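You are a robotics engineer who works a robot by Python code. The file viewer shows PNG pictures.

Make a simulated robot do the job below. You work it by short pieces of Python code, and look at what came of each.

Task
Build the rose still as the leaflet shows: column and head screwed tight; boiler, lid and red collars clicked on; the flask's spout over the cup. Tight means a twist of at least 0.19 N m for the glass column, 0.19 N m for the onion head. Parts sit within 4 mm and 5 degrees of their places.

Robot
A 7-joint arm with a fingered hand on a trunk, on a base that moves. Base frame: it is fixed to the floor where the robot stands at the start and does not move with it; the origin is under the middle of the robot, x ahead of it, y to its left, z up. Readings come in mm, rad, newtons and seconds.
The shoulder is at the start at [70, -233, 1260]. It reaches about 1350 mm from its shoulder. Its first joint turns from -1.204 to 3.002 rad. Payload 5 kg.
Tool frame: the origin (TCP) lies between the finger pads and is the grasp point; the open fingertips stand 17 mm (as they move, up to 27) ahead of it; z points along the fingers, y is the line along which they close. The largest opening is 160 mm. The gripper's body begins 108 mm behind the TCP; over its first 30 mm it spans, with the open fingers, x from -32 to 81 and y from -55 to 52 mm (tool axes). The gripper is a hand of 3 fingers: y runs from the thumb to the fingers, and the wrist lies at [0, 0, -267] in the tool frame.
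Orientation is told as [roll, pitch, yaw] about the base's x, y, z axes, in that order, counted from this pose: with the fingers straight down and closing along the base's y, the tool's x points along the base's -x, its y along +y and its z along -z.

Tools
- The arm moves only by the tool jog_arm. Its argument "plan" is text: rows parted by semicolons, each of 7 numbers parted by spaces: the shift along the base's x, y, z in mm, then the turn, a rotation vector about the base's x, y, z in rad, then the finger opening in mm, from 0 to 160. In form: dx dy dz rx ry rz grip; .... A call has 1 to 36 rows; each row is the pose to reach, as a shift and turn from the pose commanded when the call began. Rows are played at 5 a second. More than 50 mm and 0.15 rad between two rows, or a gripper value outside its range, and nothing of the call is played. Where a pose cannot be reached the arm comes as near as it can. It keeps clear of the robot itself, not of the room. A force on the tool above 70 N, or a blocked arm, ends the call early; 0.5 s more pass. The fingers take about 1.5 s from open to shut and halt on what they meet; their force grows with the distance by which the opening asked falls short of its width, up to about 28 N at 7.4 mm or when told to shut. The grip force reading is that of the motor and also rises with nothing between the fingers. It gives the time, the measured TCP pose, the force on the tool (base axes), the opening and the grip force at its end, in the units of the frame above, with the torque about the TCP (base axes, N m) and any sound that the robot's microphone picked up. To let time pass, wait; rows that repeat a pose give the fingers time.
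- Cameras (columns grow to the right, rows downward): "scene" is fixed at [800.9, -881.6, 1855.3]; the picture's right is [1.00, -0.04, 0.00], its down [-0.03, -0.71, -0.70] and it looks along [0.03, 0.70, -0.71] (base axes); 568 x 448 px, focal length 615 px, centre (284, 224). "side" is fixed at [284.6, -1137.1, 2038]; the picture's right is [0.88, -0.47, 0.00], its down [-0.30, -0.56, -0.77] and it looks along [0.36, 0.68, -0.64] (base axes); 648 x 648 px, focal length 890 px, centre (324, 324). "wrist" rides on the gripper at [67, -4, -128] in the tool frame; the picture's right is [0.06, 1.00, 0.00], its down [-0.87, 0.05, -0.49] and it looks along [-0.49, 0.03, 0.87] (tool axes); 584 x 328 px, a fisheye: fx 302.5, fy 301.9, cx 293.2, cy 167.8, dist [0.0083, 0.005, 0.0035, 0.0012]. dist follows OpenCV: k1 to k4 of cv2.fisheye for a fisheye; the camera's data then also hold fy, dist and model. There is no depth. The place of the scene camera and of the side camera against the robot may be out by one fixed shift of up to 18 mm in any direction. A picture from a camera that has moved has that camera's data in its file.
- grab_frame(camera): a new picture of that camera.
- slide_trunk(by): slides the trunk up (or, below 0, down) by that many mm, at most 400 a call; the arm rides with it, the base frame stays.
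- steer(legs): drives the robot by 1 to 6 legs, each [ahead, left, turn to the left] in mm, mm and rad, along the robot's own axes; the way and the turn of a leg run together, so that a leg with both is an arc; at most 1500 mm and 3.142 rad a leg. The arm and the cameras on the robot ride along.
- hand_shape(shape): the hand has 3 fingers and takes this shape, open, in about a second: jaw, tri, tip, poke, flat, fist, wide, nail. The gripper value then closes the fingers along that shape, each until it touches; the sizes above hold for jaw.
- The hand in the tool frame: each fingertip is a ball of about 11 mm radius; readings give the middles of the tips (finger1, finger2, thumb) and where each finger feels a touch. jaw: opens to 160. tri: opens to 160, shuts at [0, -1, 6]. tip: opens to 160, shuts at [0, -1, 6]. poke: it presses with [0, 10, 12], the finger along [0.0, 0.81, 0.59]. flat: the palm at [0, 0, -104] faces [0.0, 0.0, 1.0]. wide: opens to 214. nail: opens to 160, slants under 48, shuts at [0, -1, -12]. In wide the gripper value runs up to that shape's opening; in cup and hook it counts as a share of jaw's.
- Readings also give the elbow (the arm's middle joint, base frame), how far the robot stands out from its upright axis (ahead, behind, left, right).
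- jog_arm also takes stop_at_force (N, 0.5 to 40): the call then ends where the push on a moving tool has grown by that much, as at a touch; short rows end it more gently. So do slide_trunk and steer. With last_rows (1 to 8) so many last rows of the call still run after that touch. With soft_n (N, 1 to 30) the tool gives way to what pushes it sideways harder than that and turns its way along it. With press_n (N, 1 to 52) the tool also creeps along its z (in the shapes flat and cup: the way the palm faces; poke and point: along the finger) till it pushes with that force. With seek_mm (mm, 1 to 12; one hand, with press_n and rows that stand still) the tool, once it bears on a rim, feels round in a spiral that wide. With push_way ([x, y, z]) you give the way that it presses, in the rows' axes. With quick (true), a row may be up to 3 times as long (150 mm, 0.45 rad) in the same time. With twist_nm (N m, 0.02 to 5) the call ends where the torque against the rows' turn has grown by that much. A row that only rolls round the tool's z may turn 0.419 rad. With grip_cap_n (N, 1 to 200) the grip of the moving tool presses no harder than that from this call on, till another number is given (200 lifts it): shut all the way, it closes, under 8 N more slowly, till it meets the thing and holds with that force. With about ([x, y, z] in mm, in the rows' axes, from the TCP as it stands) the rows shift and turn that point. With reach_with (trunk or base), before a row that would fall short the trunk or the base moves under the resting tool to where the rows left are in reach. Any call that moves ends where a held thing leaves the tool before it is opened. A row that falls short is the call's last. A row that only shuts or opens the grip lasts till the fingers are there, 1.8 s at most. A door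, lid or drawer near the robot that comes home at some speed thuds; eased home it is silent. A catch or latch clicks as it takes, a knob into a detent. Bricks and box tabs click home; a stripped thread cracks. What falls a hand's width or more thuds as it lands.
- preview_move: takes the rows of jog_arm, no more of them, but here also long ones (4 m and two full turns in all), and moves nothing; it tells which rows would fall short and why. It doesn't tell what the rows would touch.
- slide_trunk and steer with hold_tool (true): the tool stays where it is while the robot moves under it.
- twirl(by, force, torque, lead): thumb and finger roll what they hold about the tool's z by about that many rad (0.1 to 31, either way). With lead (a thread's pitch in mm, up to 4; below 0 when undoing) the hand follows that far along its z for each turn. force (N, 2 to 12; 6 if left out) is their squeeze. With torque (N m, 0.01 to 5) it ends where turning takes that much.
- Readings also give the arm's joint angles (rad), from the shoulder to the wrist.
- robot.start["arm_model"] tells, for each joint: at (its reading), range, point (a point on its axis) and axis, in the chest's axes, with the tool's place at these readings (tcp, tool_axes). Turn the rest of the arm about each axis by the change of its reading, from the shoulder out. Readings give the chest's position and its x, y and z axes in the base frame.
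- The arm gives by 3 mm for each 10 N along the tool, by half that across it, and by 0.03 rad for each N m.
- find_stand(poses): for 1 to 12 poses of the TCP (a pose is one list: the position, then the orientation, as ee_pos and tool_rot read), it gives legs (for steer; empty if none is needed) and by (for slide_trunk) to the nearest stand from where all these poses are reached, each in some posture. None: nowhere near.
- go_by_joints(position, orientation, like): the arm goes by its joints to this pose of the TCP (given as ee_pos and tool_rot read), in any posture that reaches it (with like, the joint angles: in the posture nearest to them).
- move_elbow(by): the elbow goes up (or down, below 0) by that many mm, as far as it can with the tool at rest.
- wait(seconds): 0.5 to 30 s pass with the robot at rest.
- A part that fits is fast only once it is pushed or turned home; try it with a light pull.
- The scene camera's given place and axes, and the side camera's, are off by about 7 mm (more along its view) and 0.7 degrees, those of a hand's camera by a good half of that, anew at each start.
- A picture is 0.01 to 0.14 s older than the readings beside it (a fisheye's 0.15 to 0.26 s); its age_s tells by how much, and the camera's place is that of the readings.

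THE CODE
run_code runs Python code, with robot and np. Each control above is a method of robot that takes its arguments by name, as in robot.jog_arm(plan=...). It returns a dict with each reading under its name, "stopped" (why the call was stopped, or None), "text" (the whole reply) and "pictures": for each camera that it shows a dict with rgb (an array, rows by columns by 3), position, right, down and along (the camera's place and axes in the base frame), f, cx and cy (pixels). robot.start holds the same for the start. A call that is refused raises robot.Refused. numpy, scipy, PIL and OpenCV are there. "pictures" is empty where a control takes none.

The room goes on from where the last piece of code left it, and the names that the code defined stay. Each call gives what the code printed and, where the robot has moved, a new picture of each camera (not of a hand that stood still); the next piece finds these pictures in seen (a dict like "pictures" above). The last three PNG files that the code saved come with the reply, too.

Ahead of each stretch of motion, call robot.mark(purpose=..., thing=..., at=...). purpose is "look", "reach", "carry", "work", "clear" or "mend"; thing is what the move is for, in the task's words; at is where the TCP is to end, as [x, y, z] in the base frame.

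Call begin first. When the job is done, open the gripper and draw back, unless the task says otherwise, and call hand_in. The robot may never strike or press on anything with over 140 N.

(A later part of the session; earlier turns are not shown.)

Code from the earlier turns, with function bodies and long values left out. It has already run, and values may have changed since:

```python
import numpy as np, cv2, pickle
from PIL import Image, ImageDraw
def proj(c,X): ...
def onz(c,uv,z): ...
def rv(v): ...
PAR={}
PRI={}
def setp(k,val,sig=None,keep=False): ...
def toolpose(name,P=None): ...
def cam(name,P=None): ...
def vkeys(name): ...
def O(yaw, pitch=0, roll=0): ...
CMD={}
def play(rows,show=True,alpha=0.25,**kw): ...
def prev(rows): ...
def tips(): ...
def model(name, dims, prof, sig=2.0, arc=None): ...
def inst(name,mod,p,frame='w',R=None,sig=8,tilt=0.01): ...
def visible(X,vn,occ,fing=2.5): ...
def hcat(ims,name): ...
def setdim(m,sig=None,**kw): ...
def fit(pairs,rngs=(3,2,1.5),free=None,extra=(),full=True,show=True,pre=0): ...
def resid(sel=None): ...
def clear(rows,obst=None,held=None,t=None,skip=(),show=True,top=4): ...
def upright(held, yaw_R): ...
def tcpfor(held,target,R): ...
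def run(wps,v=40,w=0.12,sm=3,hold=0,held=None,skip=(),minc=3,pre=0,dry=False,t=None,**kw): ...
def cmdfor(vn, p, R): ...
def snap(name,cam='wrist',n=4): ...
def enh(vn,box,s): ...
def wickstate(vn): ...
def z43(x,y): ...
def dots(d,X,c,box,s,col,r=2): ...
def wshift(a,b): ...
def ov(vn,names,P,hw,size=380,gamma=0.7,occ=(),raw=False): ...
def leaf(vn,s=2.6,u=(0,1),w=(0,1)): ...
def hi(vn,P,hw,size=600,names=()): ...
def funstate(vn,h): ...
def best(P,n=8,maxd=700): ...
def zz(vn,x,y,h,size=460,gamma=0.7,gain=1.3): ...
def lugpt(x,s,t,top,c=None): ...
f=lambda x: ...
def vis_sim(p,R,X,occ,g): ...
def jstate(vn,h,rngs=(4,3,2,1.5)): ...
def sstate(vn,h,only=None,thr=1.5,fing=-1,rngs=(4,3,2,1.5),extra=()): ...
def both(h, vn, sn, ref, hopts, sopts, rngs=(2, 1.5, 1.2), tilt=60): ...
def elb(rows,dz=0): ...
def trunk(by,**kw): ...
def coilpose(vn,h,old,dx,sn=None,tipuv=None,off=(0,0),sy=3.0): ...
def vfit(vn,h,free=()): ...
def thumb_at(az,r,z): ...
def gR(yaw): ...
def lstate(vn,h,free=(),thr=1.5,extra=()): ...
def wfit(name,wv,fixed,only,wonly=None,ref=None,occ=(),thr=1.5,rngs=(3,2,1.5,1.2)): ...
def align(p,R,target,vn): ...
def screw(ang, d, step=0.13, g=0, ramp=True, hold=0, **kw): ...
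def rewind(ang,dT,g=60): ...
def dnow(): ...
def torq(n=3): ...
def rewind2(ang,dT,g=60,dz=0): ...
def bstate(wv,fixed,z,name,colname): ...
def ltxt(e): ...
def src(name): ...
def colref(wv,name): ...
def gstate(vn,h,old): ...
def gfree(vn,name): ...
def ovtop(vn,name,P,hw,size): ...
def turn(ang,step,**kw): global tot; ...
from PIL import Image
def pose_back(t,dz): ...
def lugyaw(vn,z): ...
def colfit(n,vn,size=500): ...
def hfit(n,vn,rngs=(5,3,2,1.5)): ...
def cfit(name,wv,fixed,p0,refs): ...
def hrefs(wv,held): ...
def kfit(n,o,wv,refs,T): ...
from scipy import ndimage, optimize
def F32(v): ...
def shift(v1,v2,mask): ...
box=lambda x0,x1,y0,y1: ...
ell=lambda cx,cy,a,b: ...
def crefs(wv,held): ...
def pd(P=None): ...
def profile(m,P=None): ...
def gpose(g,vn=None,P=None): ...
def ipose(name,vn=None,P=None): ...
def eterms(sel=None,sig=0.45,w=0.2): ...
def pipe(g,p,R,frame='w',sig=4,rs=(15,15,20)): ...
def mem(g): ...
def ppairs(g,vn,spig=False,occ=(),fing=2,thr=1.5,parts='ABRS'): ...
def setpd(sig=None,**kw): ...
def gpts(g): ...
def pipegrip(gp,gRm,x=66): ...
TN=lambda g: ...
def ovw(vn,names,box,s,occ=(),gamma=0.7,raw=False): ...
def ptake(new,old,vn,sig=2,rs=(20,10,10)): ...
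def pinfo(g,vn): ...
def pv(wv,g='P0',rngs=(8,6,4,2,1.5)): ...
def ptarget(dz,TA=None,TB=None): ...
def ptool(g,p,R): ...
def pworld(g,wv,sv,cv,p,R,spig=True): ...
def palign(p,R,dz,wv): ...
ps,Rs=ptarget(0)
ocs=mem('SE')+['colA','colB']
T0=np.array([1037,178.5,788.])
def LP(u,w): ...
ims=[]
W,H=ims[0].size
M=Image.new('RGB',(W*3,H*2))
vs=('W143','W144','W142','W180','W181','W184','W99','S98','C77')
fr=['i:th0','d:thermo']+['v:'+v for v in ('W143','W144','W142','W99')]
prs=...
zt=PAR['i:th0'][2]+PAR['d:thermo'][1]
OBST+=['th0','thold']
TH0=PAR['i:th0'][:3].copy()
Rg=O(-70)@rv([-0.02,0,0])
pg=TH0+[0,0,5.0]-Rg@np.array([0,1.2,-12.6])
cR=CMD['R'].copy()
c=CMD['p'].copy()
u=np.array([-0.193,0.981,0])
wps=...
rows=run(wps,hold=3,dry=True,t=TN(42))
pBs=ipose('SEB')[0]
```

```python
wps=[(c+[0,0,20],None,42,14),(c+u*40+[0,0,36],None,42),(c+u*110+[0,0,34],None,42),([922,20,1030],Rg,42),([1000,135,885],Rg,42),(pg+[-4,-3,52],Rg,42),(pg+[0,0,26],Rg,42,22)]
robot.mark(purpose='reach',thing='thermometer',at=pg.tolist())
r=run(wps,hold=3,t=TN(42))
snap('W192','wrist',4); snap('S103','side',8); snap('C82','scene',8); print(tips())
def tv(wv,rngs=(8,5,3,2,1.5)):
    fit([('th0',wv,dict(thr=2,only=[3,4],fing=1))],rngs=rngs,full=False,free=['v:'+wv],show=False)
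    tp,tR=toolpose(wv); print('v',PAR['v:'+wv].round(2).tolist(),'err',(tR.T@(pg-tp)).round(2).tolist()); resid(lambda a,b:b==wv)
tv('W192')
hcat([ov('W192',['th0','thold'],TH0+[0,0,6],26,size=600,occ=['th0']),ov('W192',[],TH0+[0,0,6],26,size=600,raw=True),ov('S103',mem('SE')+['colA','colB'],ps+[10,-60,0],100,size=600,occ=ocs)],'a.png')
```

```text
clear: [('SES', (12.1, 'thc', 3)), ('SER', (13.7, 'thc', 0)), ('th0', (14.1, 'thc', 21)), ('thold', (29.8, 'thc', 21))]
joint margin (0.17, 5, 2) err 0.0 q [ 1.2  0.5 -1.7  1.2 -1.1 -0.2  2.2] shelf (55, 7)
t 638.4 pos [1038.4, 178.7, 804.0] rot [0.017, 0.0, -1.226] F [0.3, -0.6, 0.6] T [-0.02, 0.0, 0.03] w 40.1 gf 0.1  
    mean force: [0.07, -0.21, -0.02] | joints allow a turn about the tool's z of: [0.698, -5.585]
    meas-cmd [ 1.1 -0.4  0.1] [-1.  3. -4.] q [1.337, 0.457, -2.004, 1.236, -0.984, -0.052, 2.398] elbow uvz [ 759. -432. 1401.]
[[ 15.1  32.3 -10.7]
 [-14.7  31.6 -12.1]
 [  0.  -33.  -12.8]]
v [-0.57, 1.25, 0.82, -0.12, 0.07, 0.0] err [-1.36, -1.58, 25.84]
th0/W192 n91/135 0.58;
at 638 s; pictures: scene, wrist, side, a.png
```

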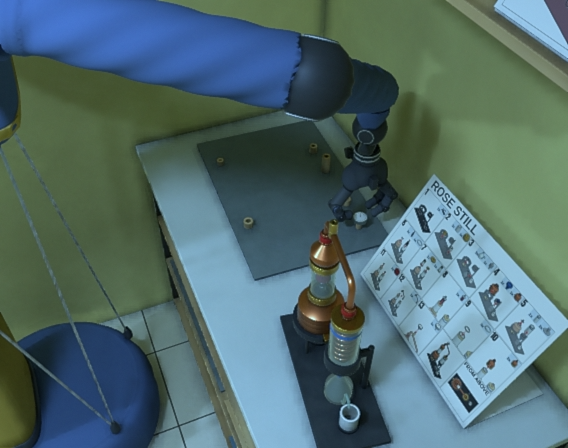

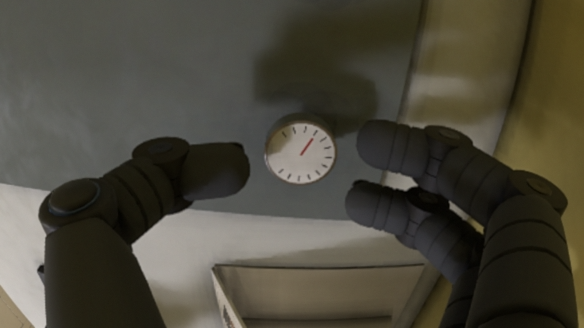

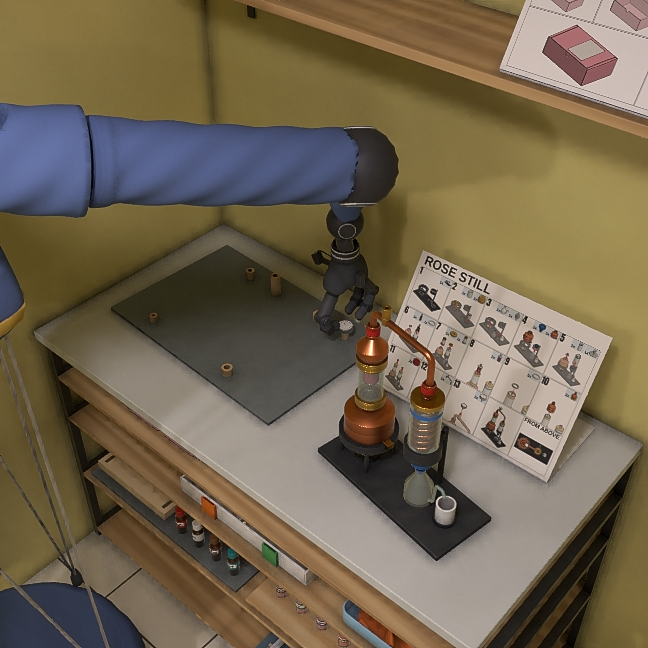

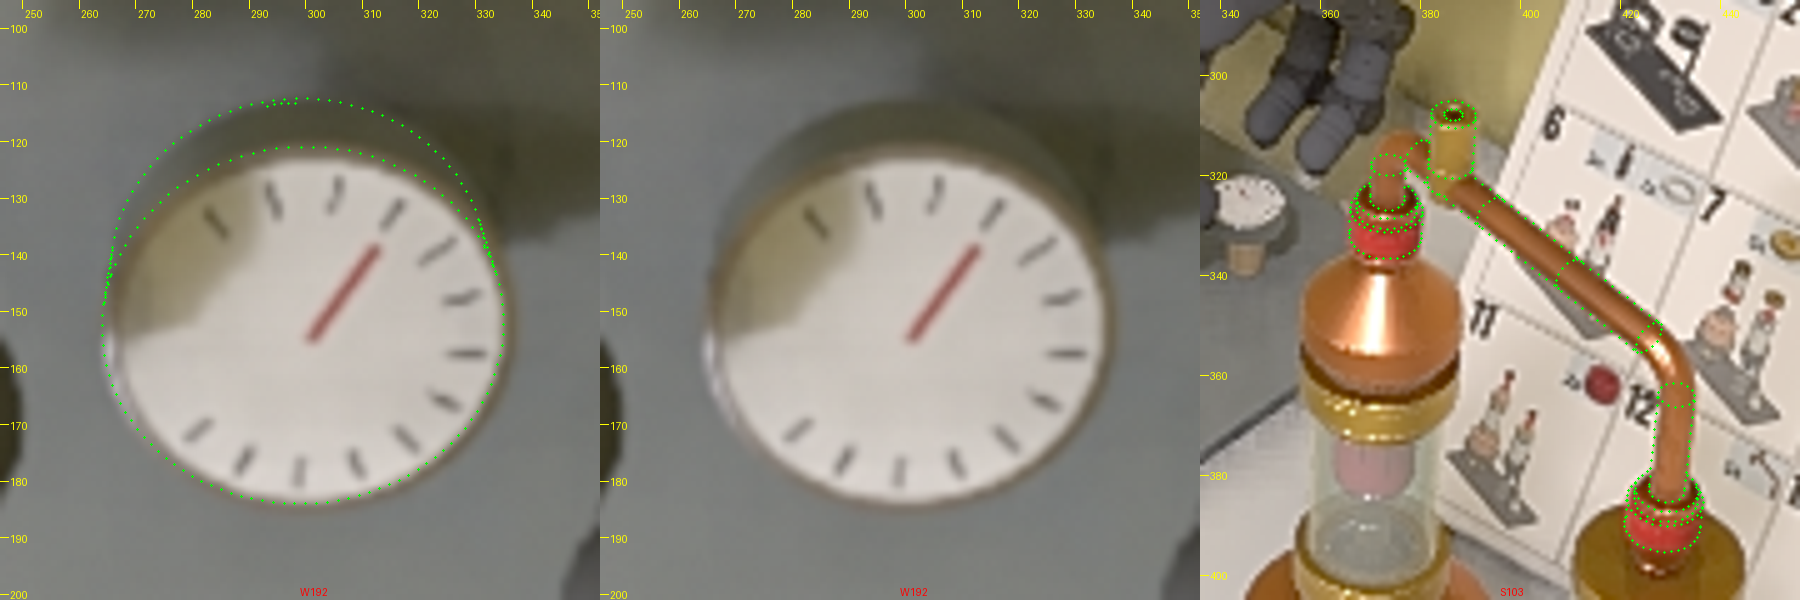

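```python
p1,R1=cmdfor('W192',pg+[0,0,-1.2],Rg); print(p1-CMD['p'])
r=play([(p1+[0,0,z],R1,42) for z in (17,8,2,0,0)])
snap('W193','wrist',6); print(tips())
model('thermo2',dict(r=17.3,h=11.6,ls=22.,rs=2.4,rf=16.1),'[(0,-ls),(rs,-ls),(rs,0),(r,0),(r,h-0.4),(rf,h),(0,h)]',sig=dict(r=0.5,h=0.8,ls=3,rs=0.5,rf=0.5))
setp('tick',[12.6,np.radians(80.3-3*22.5+135)*1000],[1,100])   # radius, world azimuth of the first tick (mrad)
def tickpts(n,vn,P=None,az=None):
    P=P or PAR; p,R=ipose(n,vn,P); h=P['d:thermo2'][1]; a=P['az:'+n][0]/1000-np.arange(13)*np.pi/8
    return p+np.c_[P['tick'][0]*np.cos(a),P['tick'][0]*np.sin(a),np.full(13,h+0.1)]@R.T
TK={}
def findticks(n,vn,rad=4.0):
    c=cam(vn); X=tickpts(n,vn); U=proj(c,X); G=F32(vn).mean(2); out=[]; p,R=ipose(n,vn); ctr=p+R[:,2]*PAR['d:thermo2'][1]
    vis=visible(X,vn,[],0)
    for k in range(13):
        if not vis[k]: continue
        er=(X[k]-ctr)/np.linalg.norm(X[k]-ctr); et=np.cross(R[:,2],er); a,b=np.meshgrid(np.linspace(-2.6,2.6,41),np.linspace(-1.9,1.9,31)); off=np.zeros(2)
        for it in range(3):
            Q=X[k]+(a.reshape(-1,1)+off[0])*er+(b.reshape(-1,1)+off[1])*et; q=proj(c,Q)-0.5
            I=ndimage.map_coordinates(G,[q[:,1],q[:,0]],order=1).reshape(a.shape); bg=np.linspace(I[:3].mean(0),I[-3:].mean(0),31); w=np.clip((bg-I)/bg-0.06,0,1)
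            if w.sum()<5: break
            off+=[(w*a).sum()/w.sum(),(w*b).sum()/w.sum()]
        else: out.append((k,proj(c,X[k]+off[0]*er+off[1]*et)[0]))
    TK[(n,vn)]=(np.array([o[0] for o in out]),np.array([o[1] for o in out]))
def tterm(n,vn):
    ks,U=TK[(n,vn)]
    f=lambda P:((proj(cam(vn,P),tickpts(n,vn,P)[ks])-U)/0.3).ravel()
    return (vkeys(vn)+['i:'+n,'az:'+n,'tick','d:thermo2'],f)
inst('t0','thermo2',TH0,sig=2,tilt=20)
setp('az:t0',[np.radians(80.3+3*22.5)*1000],[100])
for v in ('W192','W193'):
    fit([('t0',v,dict(thr=6,only=[5],fing=1))],rngs=(6,4,2,1.5),full=False,free=['v:'+v],show=False)
for it in range(3):
    for v in ('W192','W193'): findticks('t0',v)
    prs=[('t0',v,dict(thr=6,only=[5],fing=1)) for v in ('W192','W193')]+[('t0',v,dict(thr=1.5,only=[5])) for v in ('S103','C82')]
    SD=fit(prs,rngs=(1.5,),full=False,free=['i:t0','az:t0','tick','d:thermo2','v:W192','v:W193'],extra=[tterm('t0',v) for v in ('W192','W193')],show=False)
print(PAR['i:t0'].round(2).tolist(),SD['i:t0'].round(1),np.degrees(PAR['az:t0']/1000),PAR['tick'],PAR['d:thermo2'].round(2).tolist(),PAR['v:W192'].round(2).tolist(),PAR['v:W193'].round(2).tolist()); resid(lambda a,b:a=='t0')
for v in ('W192','W193'): print(v,len(TK[('t0',v)][0]),np.sqrt(np.mean(tterm('t0',v)[1](PAR)**2))*0.3)
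def tov(n,vn,size=600,hw=24):
    P=ipose(n,vn)[0]+[0,0,6]; im=ov(vn,[n],P,hw,size=size); c=cam(vn); u=proj(c,P)[0]; h=max(6,int(c['f']*hw/np.linalg.norm(P-c['position']))+1); x,y=u.astype(int); s=size/2/h; d=ImageDraw.Draw(im)
    for q in proj(c,tickpts(n,vn)): a,b=(q-[x-h,y-h])*s; d.ellipse((a-2,b-2,a+2,b+2),fill=(255,0,255))
    return im
hcat([tov('t0','W192'),tov('t0','W193')],'a.png')
tp,tR=toolpose('W193'); print('dial mid in tool',(tR.T@(ipose('t0')[0]+[0,0,5.8]-tp)).round(2))
```

```text
[ -0.6  -1.6 -27.1]
t 639.5 pos [1037.8, 177.7, 774.7] rot [0.025, -0.002, -1.217] F [-1.2, -1.0, 0.3] T [0.03, -0.03, -0.03] w 40.1 gf 0.1  
    joints allow a turn about the tool's z of: [0.873, -5.585]
    meas-cmd [ 1.1  0.3 -2.1] [-0. -3. -1.] q [1.3, 0.443, -2.005, 1.196, -0.956, -0.065, 2.368] elbow uvz [ 754. -426. 1381.]
[[ 15.1  32.3 -10.7]
 [-14.7  31.6 -12.1]
 [  0.  -33.  -12.8]]
[1038.73, 179.01, 785.44, -26.26, 8.17] [0.5 0.5 0.9 6.5 7.1] [152.3] [  12.8 2579.6] [17.3, 11.59, 22.0, 2.4, 15.89] [-0.57, 0.33, -1.05, 0.27, 0.08, -0.03] [0.03, 0.08, 1.25, -0.03, -0.14, 0.01]
t0/W192 n78/78 0.35; t0/W193 n93/93 0.38; t0/S103 n18/18 0.52; t0/C82 n15/15 0.51; 
W192 13 0.4034997741513044
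W193 13 0.44096507221707343
dial mid in tool [  0.4   2.2 -15.6]
at 640 s; pictures: scene, wrist, side, a.png
```

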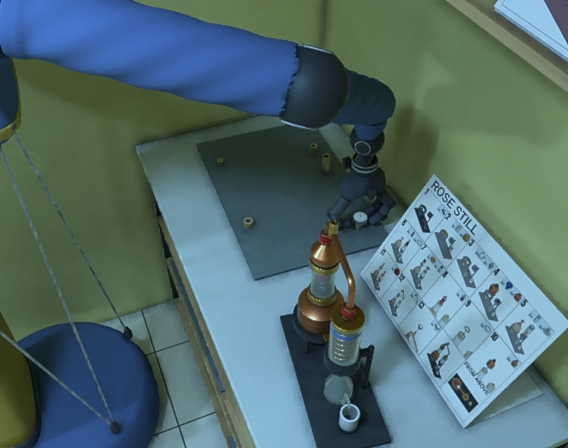

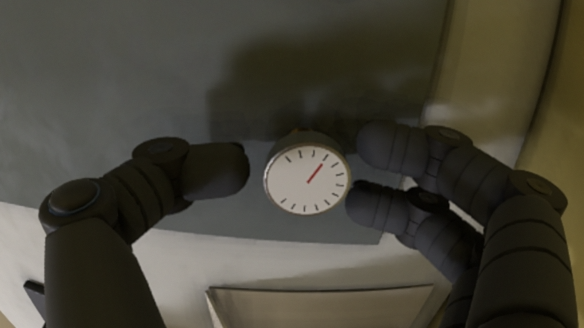

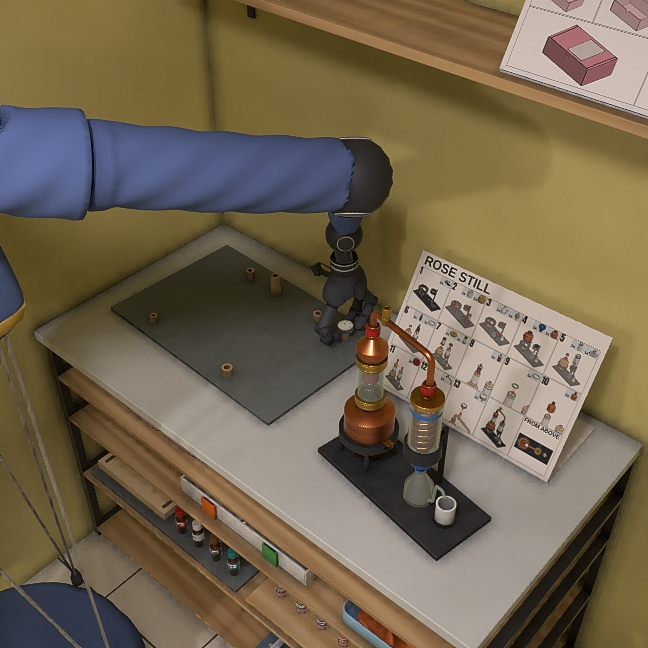

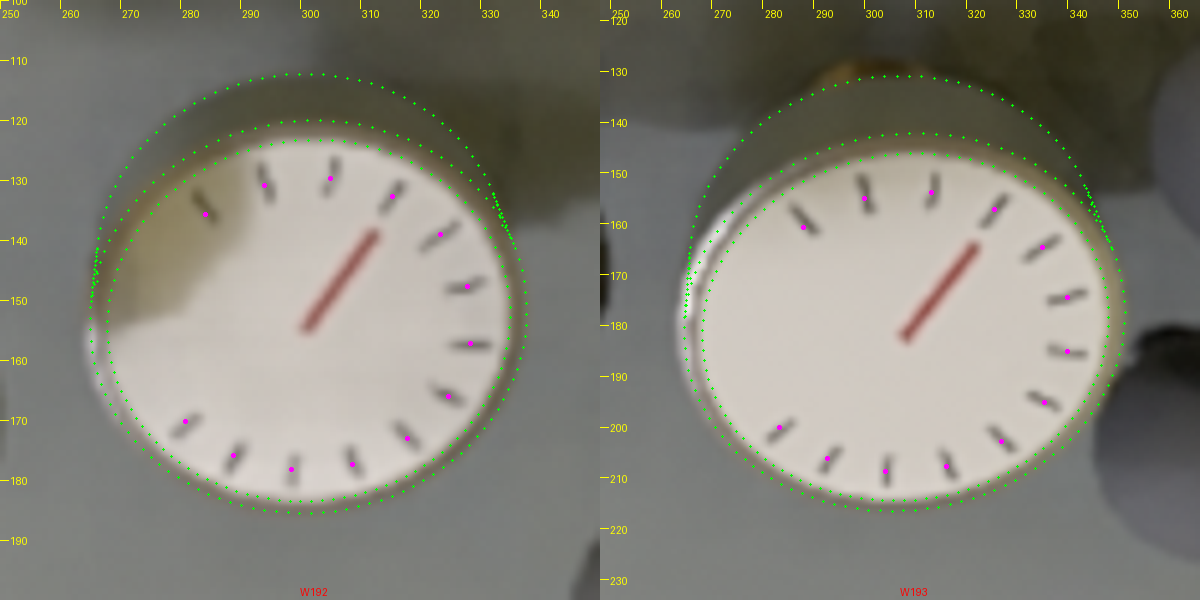

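```python
# freeze the ticks' places on the dial as seen upright in the holder
inst('t0','thermo2',[1038.5,179.2,785.5],sig=1,tilt=0.5)
fit([('t0','W193',dict(thr=6,only=[5],fing=1))],rngs=(2,1.5),full=False,free=['v:W193'],show=False)
findticks('t0','W193'); ks,U=TK[('t0','W193')]; p,R=ipose('t0'); hz=p[2]+PAR['d:thermo2'][1]+0.1
TL=np.array([np.ravel(onz(cam('W193'),u,hz)) for u in U])-p; print(len(ks),np.hypot(TL[:,0],TL[:,1]).round(1).tolist(),np.degrees(np.arctan2(TL[:,1],TL[:,0])).round(1).tolist()); resid(lambda a,b:a=='t0' and b=='W193')
def tickpts(n,vn,P=None):
    P=P or PAR; p,R=ipose(n,vn,P); return p+TL@rv([0,0,P['az:'+n][0]/1000]).T@R.T
setp('az:t0',[0.],[50])
c=CMD['p']+CMD['R']@np.array([0.2,0.8,-0.5]); cR=CMD['R'].copy()
r=play([(c,cR,38),(c,cR,0)],grip_cap_n=8); print(tips())
snap('W194','wrist',4)
def thand(n,old,vold,vn,tilt=40):
    p,R=toolpose(vold); q,Rq=ipose(old,vold); inst(n,'thermo2',R.T@(q-p),frame='t',R=R.T@Rq,sig=3,tilt=tilt); setp('az:'+n,PAR['az:'+old].copy(),[60])
    fit([(n,vn,dict(thr=6,only=[5],fing=1))],rngs=(6,4,2),full=False,free=['i:'+n],show=False)
    for it in range(3):
        findticks(n,vn); SD=fit([(n,vn,dict(thr=6,only=[5],fing=1))],rngs=(1.5,),full=False,free=['i:'+n,'az:'+n],extra=[tterm(n,vn)],show=False)
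    p,R=ipose(n,vn); print(n,PAR['i:'+n].round(2).tolist(),SD['i:'+n].round(1),'az',PAR['az:'+n].round(),'world',p.round(2).tolist(),'tilt',(R[:2,2]*1000).round(),'ticks',len(TK[(n,vn)][0]),'%.2f'%(np.sqrt(np.mean(tterm(n,vn)[1](PAR)**2))*0.3)); resid(lambda a,b:a==n)
thand('t1','t0','W193','W194'); tov('t1','W194').save('a.png')
```

```text
13 [13.1, 13.2, 13.0, 13.0, 12.9, 12.9, 12.9, 12.8, 12.8, 13.0, 12.9, 12.9, 13.1] [149.6, 127.7, 105.9, 84.2, 62.3, 40.4, 17.5, -4.1, -26.1, -48.4, -70.9, -92.5, -114.6]
t0/W193 n93/93 0.18; 
t 641.2 pos [1036.6, 178.6, 776.1] rot [0.025, -0.002, -1.217] F [-0.1, 0.2, -0.3] T [-0.01, 0.01, -0.01] w 26.2 gf 7.6  
    touch: [[10.7, 14.6, -12.8], [-10.5, 16.3, -12.0], [0.5, -16.8, -13.0]] | joints allow a turn about the tool's z of: [0.873, -5.585]
    meas-cmd [-0.8  0.7 -1.2] [-0. -3. -1.] q [1.3, 0.443, -2.004, 1.197, -0.956, -0.065, 2.368] elbow uvz [ 758. -427. 1380.]
[[ 15.8  22.1 -12.2]
 [-14.8  23.5 -12.1]
 [ -0.2 -26.  -14.2]]
t1 [0.36, 1.63, -11.9, 8.98, -0.16] [0.3 0.1 0.3 7.  7.1] az [-8.] world [1038.04, 179.25, 787.84] tilt [ -0. -10.] ticks 13 0.21
t1/W194 n95/95 0.24;
at 641 s; pictures: scene, wrist, side, a.png
```

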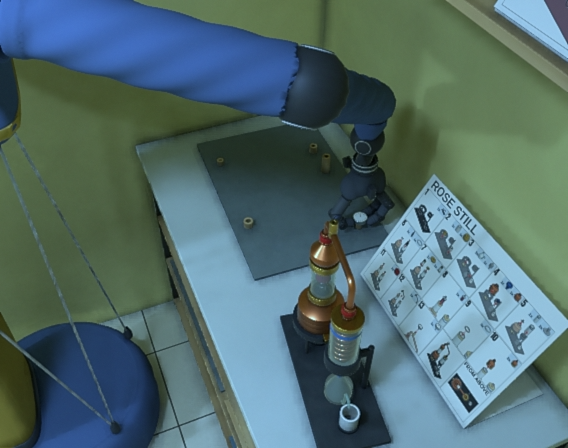

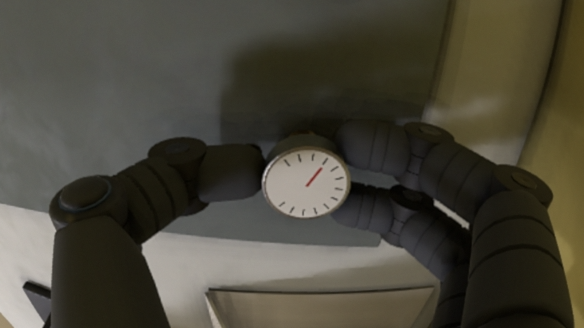

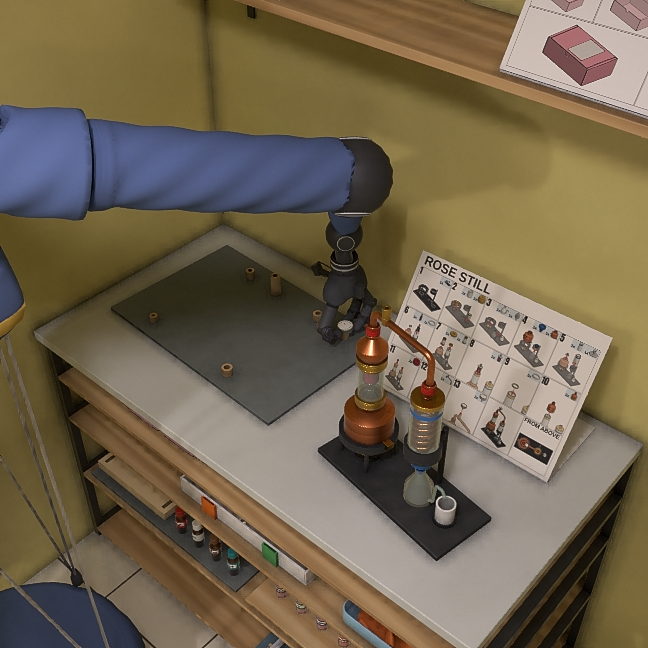

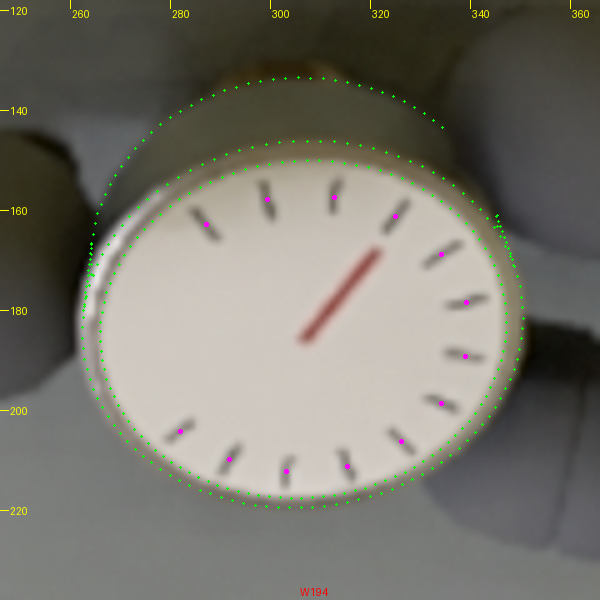

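```python
OBST.remove('th0')
c=CMD['p'].copy(); cR=CMD['R'].copy()
robot.mark(purpose='carry',thing='thermometer',at=[916,-170,1126])
r=play([(c+[0,0,z],cR,0) for z in (2,5,9,13,18,24,31,38,38)],stop_at_force=5); print(tips())
snap('W195','wrist',6); snap('S104','side',8); snap('C83','scene',8)
thand('t2','t1','W194','W195')
p,R=ipose('t2','W195'); inst('tW','thermo2',p,R=R,sig=3,tilt=5)
hcat([tov('t2','W195',size=480),ov('S104',['tW'],p,35,size=480),ov('S104',[],p,35,size=480,raw=True),ov('C83',[],p,35,size=480,raw=True)],'a.png')
```

```text
t 643.4 pos [1035.7, 178.4, 813.5] rot [0.027, -0.001, -1.217] F [0.2, -0.1, 0.3] T [0.0, -0.03, -0.03] w 25.5 gf 8.0  
    touch: [[11.1, 15.1, -12.9], [-10.4, 15.9, -12.8], [1.7, -16.0, -13.4]] | joints allow a turn about the tool's z of: [0.698, -5.585]
    meas-cmd [-1.7  0.5 -1.8] [ 2. -5. -1.] q [1.347, 0.471, -1.997, 1.269, -0.993, -0.068, 2.402] elbow uvz [ 759. -440. 1406.]
[[ 15.8  22.1 -12.2]
 [-14.8  23.5 -12.1]
 [  0.5 -25.  -13.1]]
t2 [0.39, 1.61, -11.36, 5.53, -8.84] [0.3 0.1 0.3 6.8 7.2] az [-7.] world [1036.39, 179.27, 824.22] tilt [-11. -16.] ticks 13 0.15
t2/W195 n94/94 0.18;
at 643 s; pictures: scene, wrist, side, a.png
```

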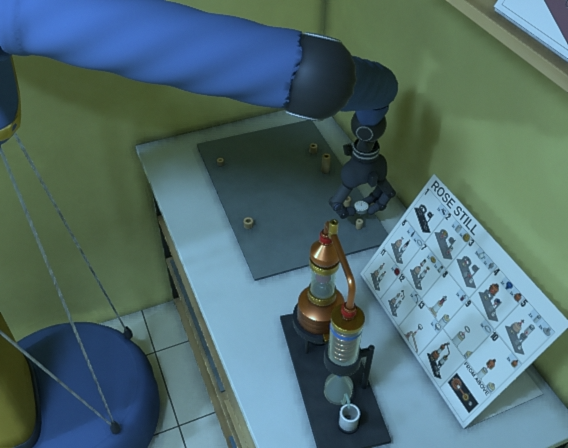

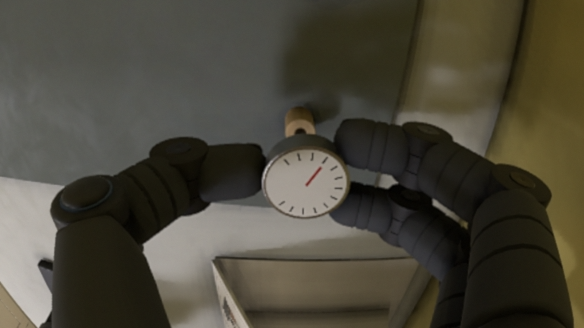

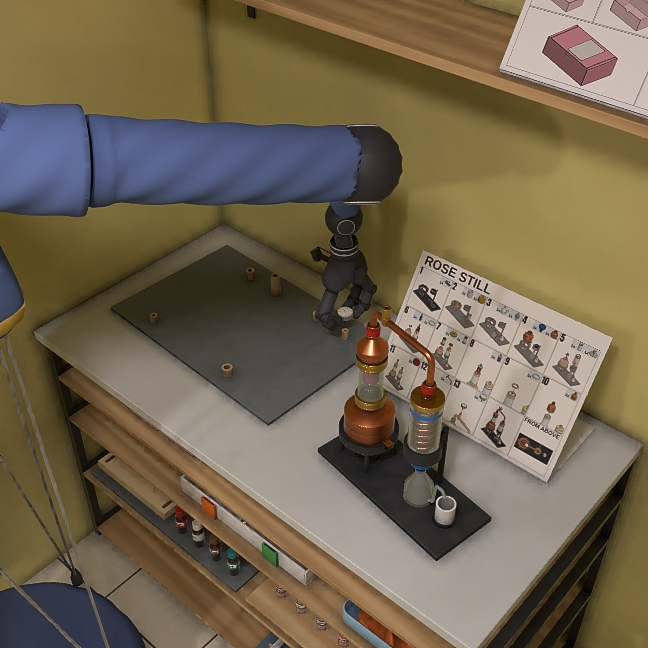

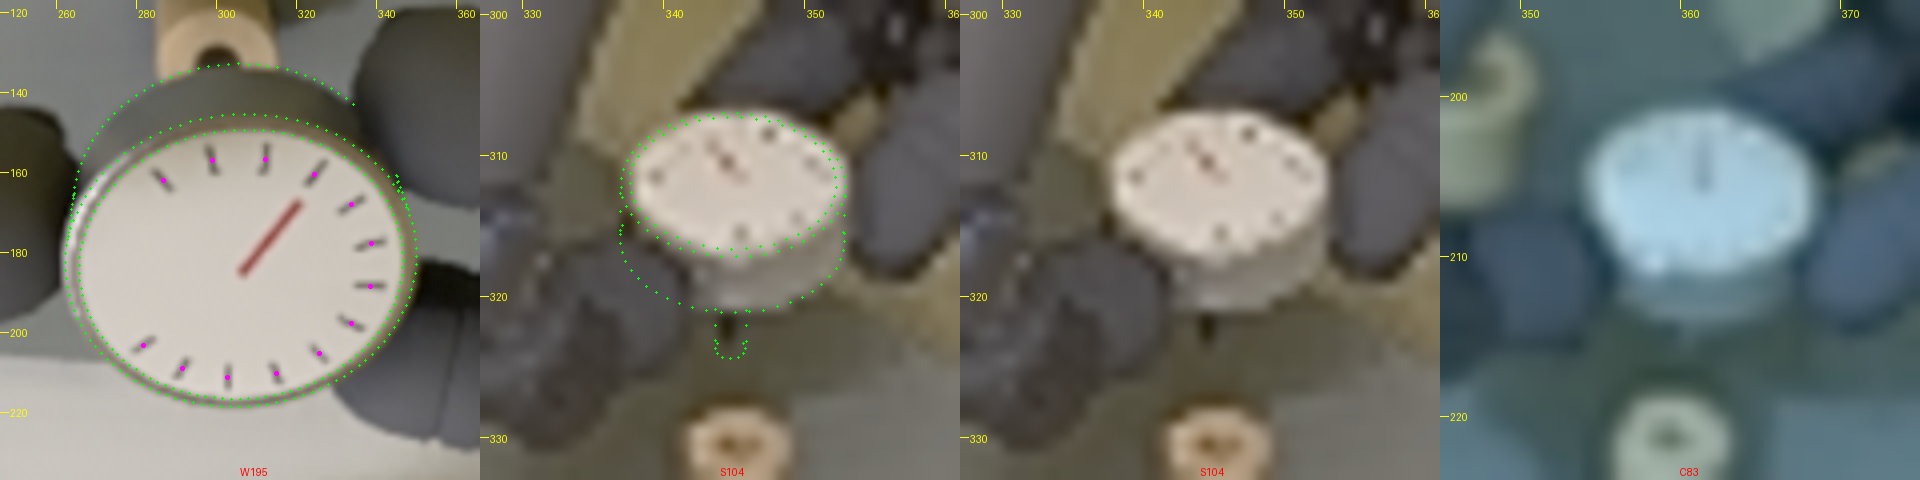

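```python
pipe('SE',ps,Rs,sig=1.2,rs=(15,5,8)); oc=['colA','colB']
prs=[]
for v in ('S103','C82','S104','C83'): prs+=ppairs('SE',v,occ=oc)
prs+=ppairs('SE','W191',fing=1,occ=oc)+[('colA','W191',dict(thr=1.5,only=[2],occ=mem('SE'),fing=1)),('colB','W191',dict(thr=1.5,only=[1,2],occ=mem('SE'),fing=1)),('head','W191',dict(thr=1.5,only=[4,5],occ=mem('SE')+['colA'],fing=1)),('lid','W191',dict(thr=1.5,only=[3,4],occ=mem('SE')+['colB'],fing=1))]
fit(prs,rngs=(3,2,1.5,1.2),full=False,free=['g:SE','v:W191'],show=False); pinfo('SE','W191'); print(PAR['v:W191'].round(2).tolist()); resid(lambda a,b:a[:2]=='SE')
sp,sR=ipose('SES'); SK=sp+sR[:,2]*pd()['sh']; print('socket',SK.round(2).tolist(),sR[:2,2]*1000)
model('sock',dict(r=7.4,ri=3.0),'[(0,-20),(r,-20),(r,0),(ri,0),(ri,-18),(0,-18)]',sig=0.1)
inst('sock','sock',SK,sig=1.5,tilt=3)
fit([('sock',v,dict(thr=1.5,only=[2,3,-1],fing=1)) for v in ('S103','C82','S104','C83','W191')],rngs=(2,1.5,1.2),full=False,free=['i:sock'],show=False); resid(lambda a,b:a=='sock'); print(PAR['i:sock'].round(2).tolist())
hcat([ov(v,['sock'],SK,16,size=380) for v in ('S103','C82','S104','C83','W191')],'a.png')
SK=PAR['i:sock'][:3].copy()
Rt=upright('t2',O(-79)); pt=tcpfor('t2',SK+[0,0,37],Rt); print(pt)
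c=CMD['p'].copy()
wps=[(c+[-15,-10,35],None,0),([945,90,975],None,0),([885,-30,1120],Rt,0),(pt+[-14,60,10],Rt,0),(pt+[-2,10,4],Rt,0,28),(pt,Rt,0,15)]
rows=run(wps,hold=3,held='t2',dry=True); b=clear(rows,held='t2',top=6); print(prev(rows))
```

```text
SE A [910.52, -140.0, 1075.71] B [937.56, -276.71, 1041.15] yaw -78.84 roll 1.7 pitch -2.3 par [910.52, -140.0, 1075.71, 1.69, 2.34, 0.56]
[1.25, 0.08, -0.6, 0.05, -1.96, 0.86]
SEA/S103 n18/27 0.36; SEB/S103 n32/38 0.48; SER/S103 n29/31 0.20; SES/S103 n23/30 0.41; SEA/C82 n13/16 0.50; SEB/C82 n28/36 0.35; SER/C82 n28/28 0.29; SES/C82 n23/30 0.52; SEA/S104 n19/27 0.35; SEB/S104 n32/38 0.48; SER/S104 n29/31 0.20; SES/S104 n22/30 0.41; SEA/C83 n13/16 0.54; SEB/C83 n28/36 0.35; SER/C83 n28/28 0.28; SES/C83 n24/30 0.50; SEA/W191 n29/77 0.55; SEB/W191 n29/38 0.34; SER/W191 n89/122 0.59; SES/W191 n60/80 0.44; 
socket [916.28, -169.68, 1135.49] [-1.2 -2.6]
sock/S103 n24/30 0.47; sock/C82 n21/30 0.55; sock/S104 n24/30 0.50; sock/C83 n23/30 0.52; sock/W191 n91/137 0.39; 
[916.39, -169.72, 1135.54, 0.26, -0.72]
[ 915.  -170.5 1161.2]
clear: [('SES*', (15.1, 'held', 20)), ('thold*', (20.4, 'held', 0)), ('SES', (31.1, 'f1c', 20)), ('thold', (36.1, 'f1c', 0))]
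joint margin (0.13, 5, 20) err 0.0 q [ 2.   1.2 -2.2  2.  -1.3  0.   2.5] shelf (49, 8)
21 rows
clear: [('SES*', (15.1, 'held', 20)), ('thold*', (20.4, 'held', 0)), ('SES', (31.1, 'f1c', 20)), ('thold', (36.1, 'f1c', 0)), ('SER*', (37.0, 'held', 20)), ('floor*', (44.7, 'held', 0))]
every row is in reach
fingertips at the last pose, as now bent (base frame): [[933.0, -152.0, 1172.0], [940.0, -181.0, 1172.0], [890.0, -175.0, 1173.0]]
at 643 s; pictures: scene, wrist, side, a.png
```

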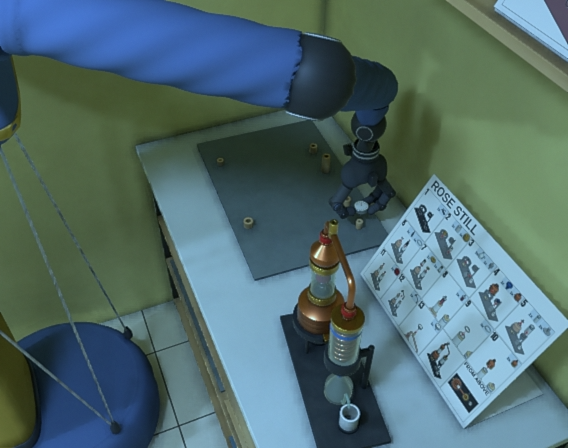

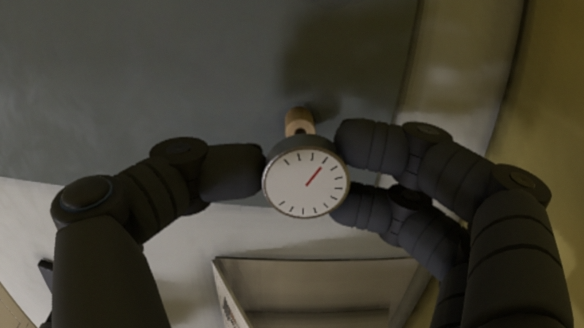

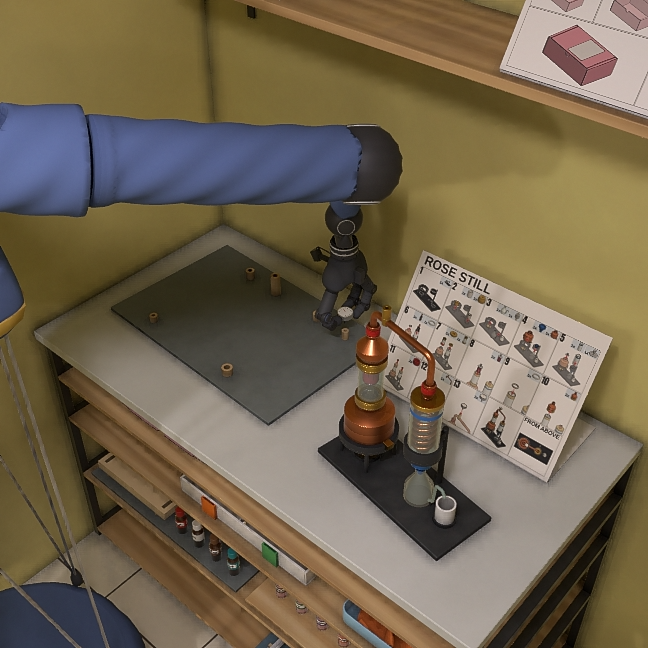

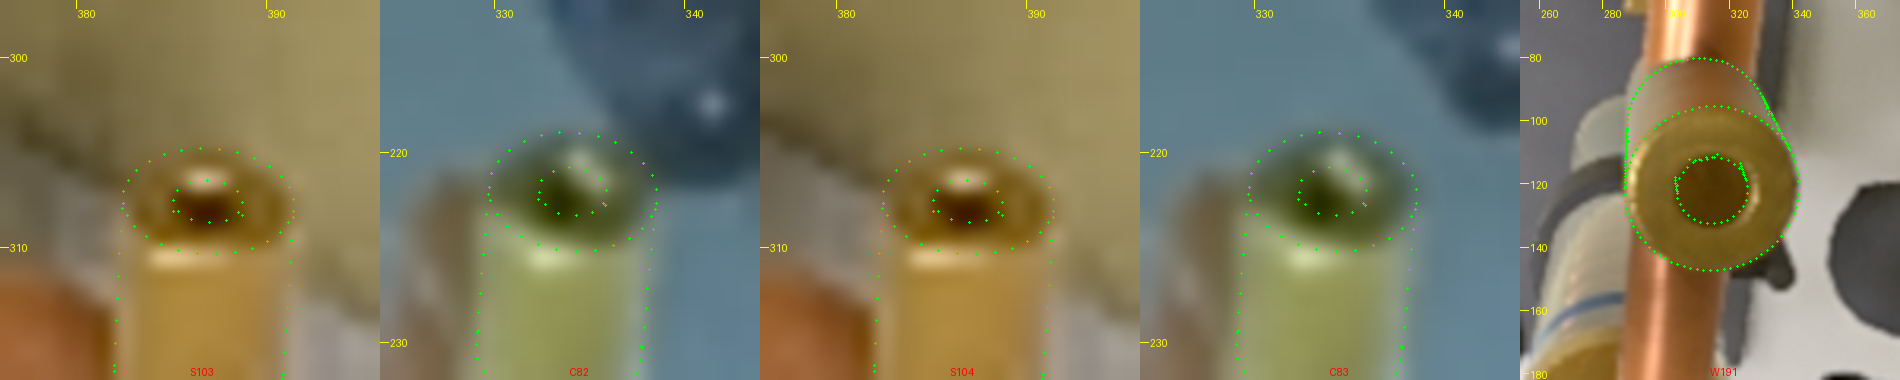

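```python
pt=tcpfor('t2',SK+[0,0,41],Rt)
wps=[(c+[-18,-10,33],None,0),([935,85,970],None,0),([878,-35,1118],Rt,0),(pt+[-14,60,4],Rt,0),(pt+[-2,10,2],Rt,0,28),(pt,Rt,0,15)]
r=run(wps,hold=3,held='t2')
snap('W196','wrist',6); snap('S105','side',8); snap('C84','scene',8)
thand('t3','t2','W195','W196',tilt=15)
def srefs(wv,held): return [('sock',wv,dict(thr=1.5,only=[2,3],occ=[held],fing=1)),('colA',wv,dict(thr=1.5,only=[1,2],occ=mem('SE')+[held],fing=1)),('head',wv,dict(thr=1.5,only=[4,5],occ=mem('SE')+['colA',held],fing=1))]+ppairs('SE',wv,fing=1,occ=[held,'colA'],parts='AR')
def tstate(n,wv,cv,sv=None):
    fit(srefs(wv,n),rngs=(4,3,2,1.5,1.2),full=False,free=['v:'+wv],show=False); resid(lambda a,b:b==wv)
    p,R=ipose(n,wv); print('v',PAR['v:'+wv].round(2).tolist(),'wrist: base',(p-SK).round(2).tolist(),'tip',(p-21*R[:,2]-SK).round(2).tolist(),'tilt',(R[:2,2]*1000).round())
    w=n+'W'; inst(w,'thermo2',p,R=R,sig=2,tilt=3); setp('az:'+w,PAR['az:'+n].copy(),[20]); TK[(w,wv)]=TK[(n,wv)]
    prs=[(w,wv,dict(thr=6,only=[5],fing=1)),(w,cv,dict(thr=1.5,only=[5]))]+([(w,sv,dict(thr=1.5,only=[5]))] if sv else [])+srefs(wv,n)
    fit(prs,rngs=(2,1.5,1.2),full=False,free=['i:'+w,'v:'+wv],extra=[tterm(w,wv)],show=False); resid(lambda a,b:a==w)
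    p2,R2=ipose(w); print('v',PAR['v:'+wv].round(2).tolist(),'all:   base',(p2-SK).round(2).tolist(),'tip',(p2-21*R2[:,2]-SK).round(2).tolist(),'tilt',(R2[:2,2]*1000).round()); return p,R,p2,R2
p,R,p2,R2=tstate('t3','W196','C84')
hcat([ovw('W196',['t3W','sock','colA','head']+mem('SE')[:1],(240,0,370,230),2.8,occ=['t3W']+mem('SE')),ov('C84',['t3W','sock'],SK+[0,0,22],42,size=640,occ=['t3W']),ov('S105',['t3W','sock'],SK+[0,0,22],42,size=640,occ=['t3W'])],'a.png')
```

```text
clear: [('SES*', (19.0, 'held', 17)), ('thold*', (20.4, 'held', 0)), ('SES', (34.7, 'f1c', 17)), ('thold', (36.1, 'f1c', 0))]
joint margin (0.12, 5, 16) err 0.0 q [ 2.1  1.2 -2.2  2.1 -1.3  0.1  2.5] shelf (57, 9)
t 647.7 pos [913.9, -170.3, 1165.3] rot [0.007, -0.013, -1.38] F [0.5, 0.2, -0.7] T [-0.01, -0.02, 0.01] w 25.3 gf 8.3  
    mean force: [0.13, 0.11, -0.09] | touch: [[11.8, 14.9, -12.0], [-9.7, 17.4, -11.0], [0.8, -15.5, -13.0]] | joints allow a turn about the tool's z of: [0.349, -5.411]
    meas-cmd [-1.1  0.2  0.1] [-1.  4. -1.] q [1.944, 1.234, -2.063, 2.058, -1.401, 0.023, 2.529] elbow uvz [ 463. -733. 1605.]
t3 [0.66, 1.69, -11.7, -8.16, 3.97] [0.3 0.1 0.3 6.7 7.2] az [-6.] world [915.24, -169.87, 1176.23] tilt [9. 9.] ticks 13 0.12
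t3/W196 n87/96 1.14; 
t3/W196 n87/96 1.14; sock/W196 n25/30 0.43; colA/W196 n39/70 0.40; head/W196 n71/113 0.58; SEA/W196 n37/71 0.62; SER/W196 n19/21 0.56; 
v [0.42, 0.5, -0.25, 1.37, -0.48, 0.29] wrist: base [-0.74, 0.34, 40.44] tip [-0.92, 0.18, 19.45] tilt [9. 8.]
t3W/W196 n84/94 0.21; t3W/C84 n23/24 0.41; 
v [0.49, 0.34, -0.84, 1.98, -0.23, 0.39] all:   base [-0.55, -0.08, 39.46] tip [-0.73, -0.26, 18.46] tilt [9. 9.]
at 648 s; pictures: scene, wrist, side, a.png
```

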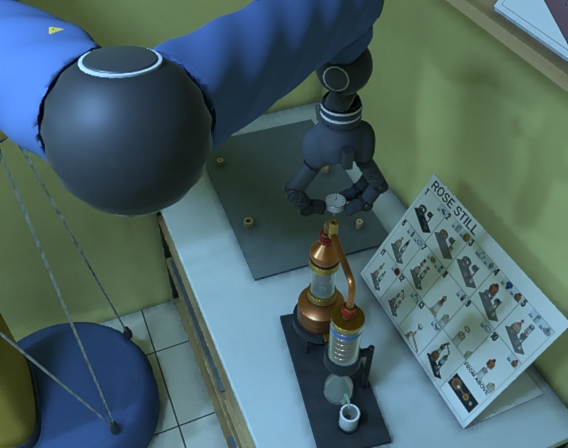

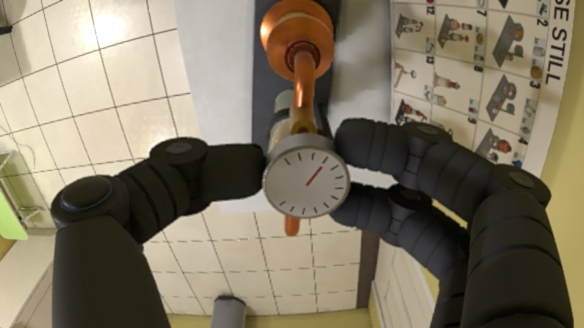

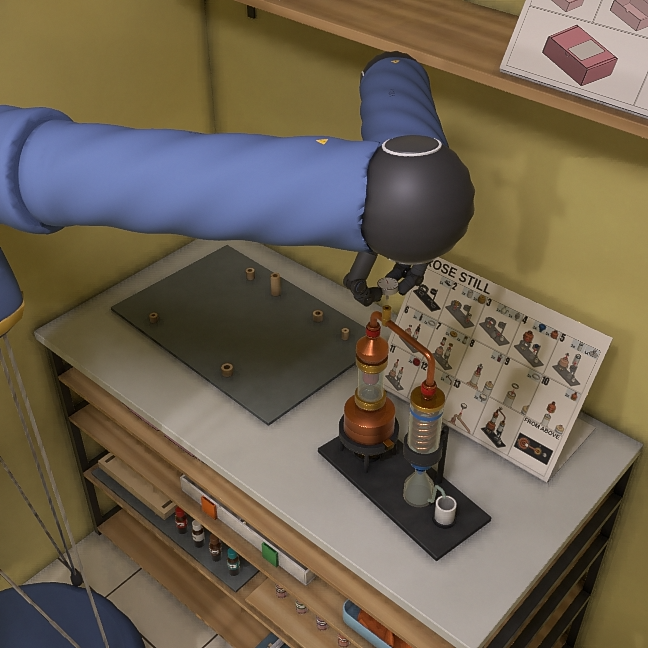

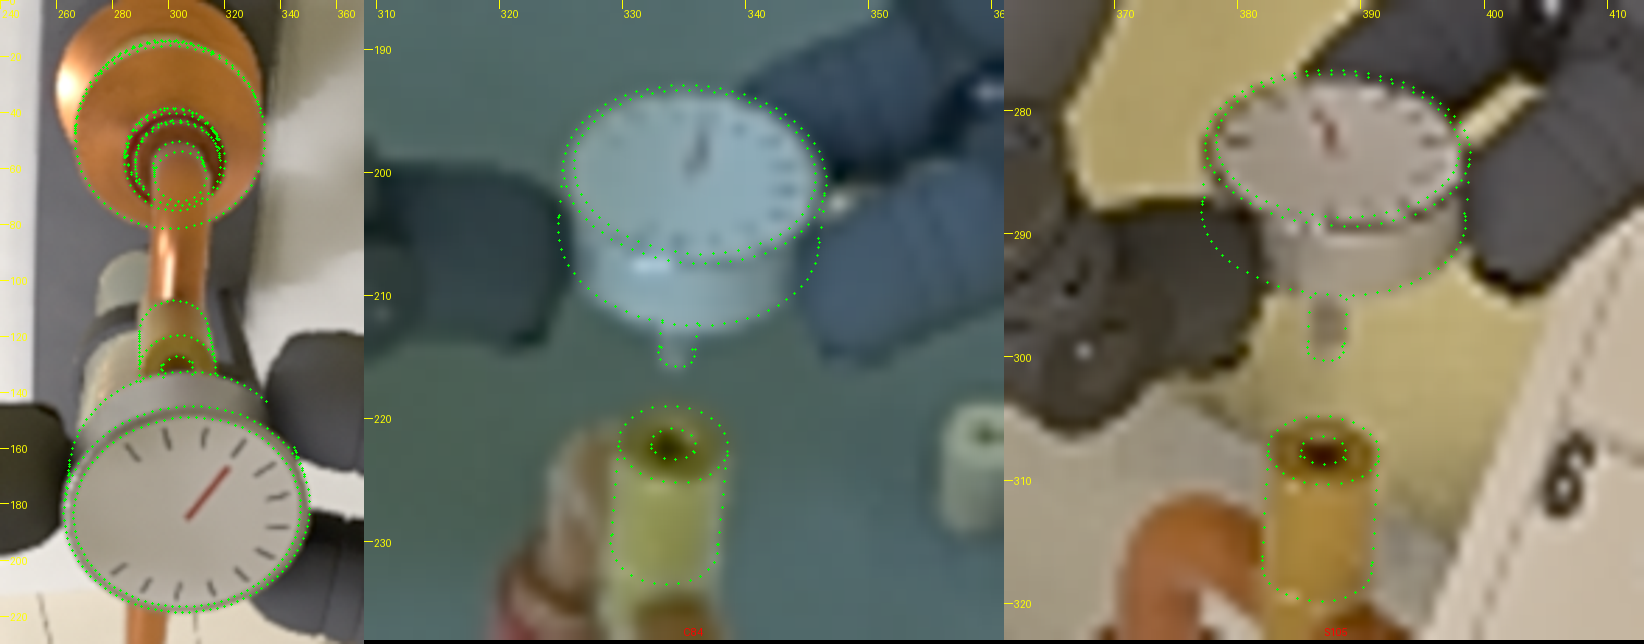

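```python
p,R,p2,R2=tstate('t3','W196','C84','S105')
tip=p2-21*R2[:,2]
p1=CMD['p']+(SK+[0,0,3.0]-tip); R1=CMD['R'].copy(); print(p1-CMD['p'])
r=play([(p1+[0,0,z],R1,0) for z in (9,3,0,0,0)])
snap('W197','wrist',6); snap('S106','side',10); snap('C85','scene',10)
thand('t4','t3','W196','W197',tilt=8)
p,R,p2,R2=tstate('t4','W197','C85','S106')
hcat([ov('C85',['t4W','sock'],SK+[0,0,12],26,size=480,occ=['t4W']),ov('C85',[],SK+[0,0,12],26,size=480,raw=True),ov('S106',['t4W','sock'],SK+[0,0,12],26,size=480,occ=['t4W']),ov('S106',[],SK+[0,0,12],26,size=480,raw=True)],'a.png')
```

```text
t3/W196 n87/96 1.14; sock/W196 n25/30 0.43; colA/W196 n39/70 0.40; head/W196 n71/113 0.58; SEA/W196 n38/71 0.62; SER/W196 n19/22 0.53; t3W/W196 n84/94 0.40; 
v [0.43, 0.51, -0.25, 1.38, -0.44, 0.28] wrist: base [-0.72, 0.34, 40.45] tip [-0.9, 0.18, 19.45] tilt [9. 8.]
t3W/W196 n84/94 0.20; t3W/C84 n23/24 0.36; t3W/S105 n24/24 0.44; 
v [0.47, 0.3, -1.08, 2.09, -0.41, 0.42] all:   base [-0.56, -0.14, 39.19] tip [-0.74, -0.33, 18.19] tilt [9. 9.]
[  0.7   0.3 -15.2]
t 648.8 pos [914.7, -170.5, 1149.5] rot [0.007, -0.013, -1.38] F [-1.4, 0.5, -0.4] T [-0.01, 0.02, -0.01] w 25.3 gf 7.9  
    mean force: [0.16, 0.22, -0.39] | touch: [[12.0, 15.0, -12.3], [-10.1, 15.9, -12.0], [1.1, -15.8, -12.6]] | joints allow a turn about the tool's z of: [0.349, -5.411]
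    meas-cmd [-1.1 -0.3 -0.5] [-1.  4. -1.] q [1.918, 1.229, -2.066, 2.047, -1.379, 0.005, 2.525] elbow uvz [ 470. -735. 1599.]
t4 [5.01, 0.88, -18.09, 2.4, -3.25] [0.3 0.1 0.3 6.6 6.3] az [-12.] world [915.04, -164.8, 1167.71] tilt [6. 6.] ticks 13 1.50
t4/W197 n89/100 0.71; 
t4/W197 n89/100 0.71; colA/W197 n43/74 0.43; head/W197 n75/117 0.53; SEA/W197 n47/76 0.61; SER/W197 n33/36 0.49; 
v [0.73, 0.5, -1.05, 0.52, -0.12, 0.75] wrist: base [-0.62, 5.41, 31.12] tip [-0.74, 5.3, 10.12] tilt [6. 5.]
t4W/W197 n69/100 0.71; t4W/C85 n8/24 0.62; t4W/S106 n14/24 0.38; 
v [0.79, 0.51, -0.95, 0.61, -0.05, 0.81] all:   base [-0.56, 5.15, 30.76] tip [-0.68, 5.04, 9.76] tilt [6. 5.]
at 649 s; pictures: scene, wrist, side, a.png
```

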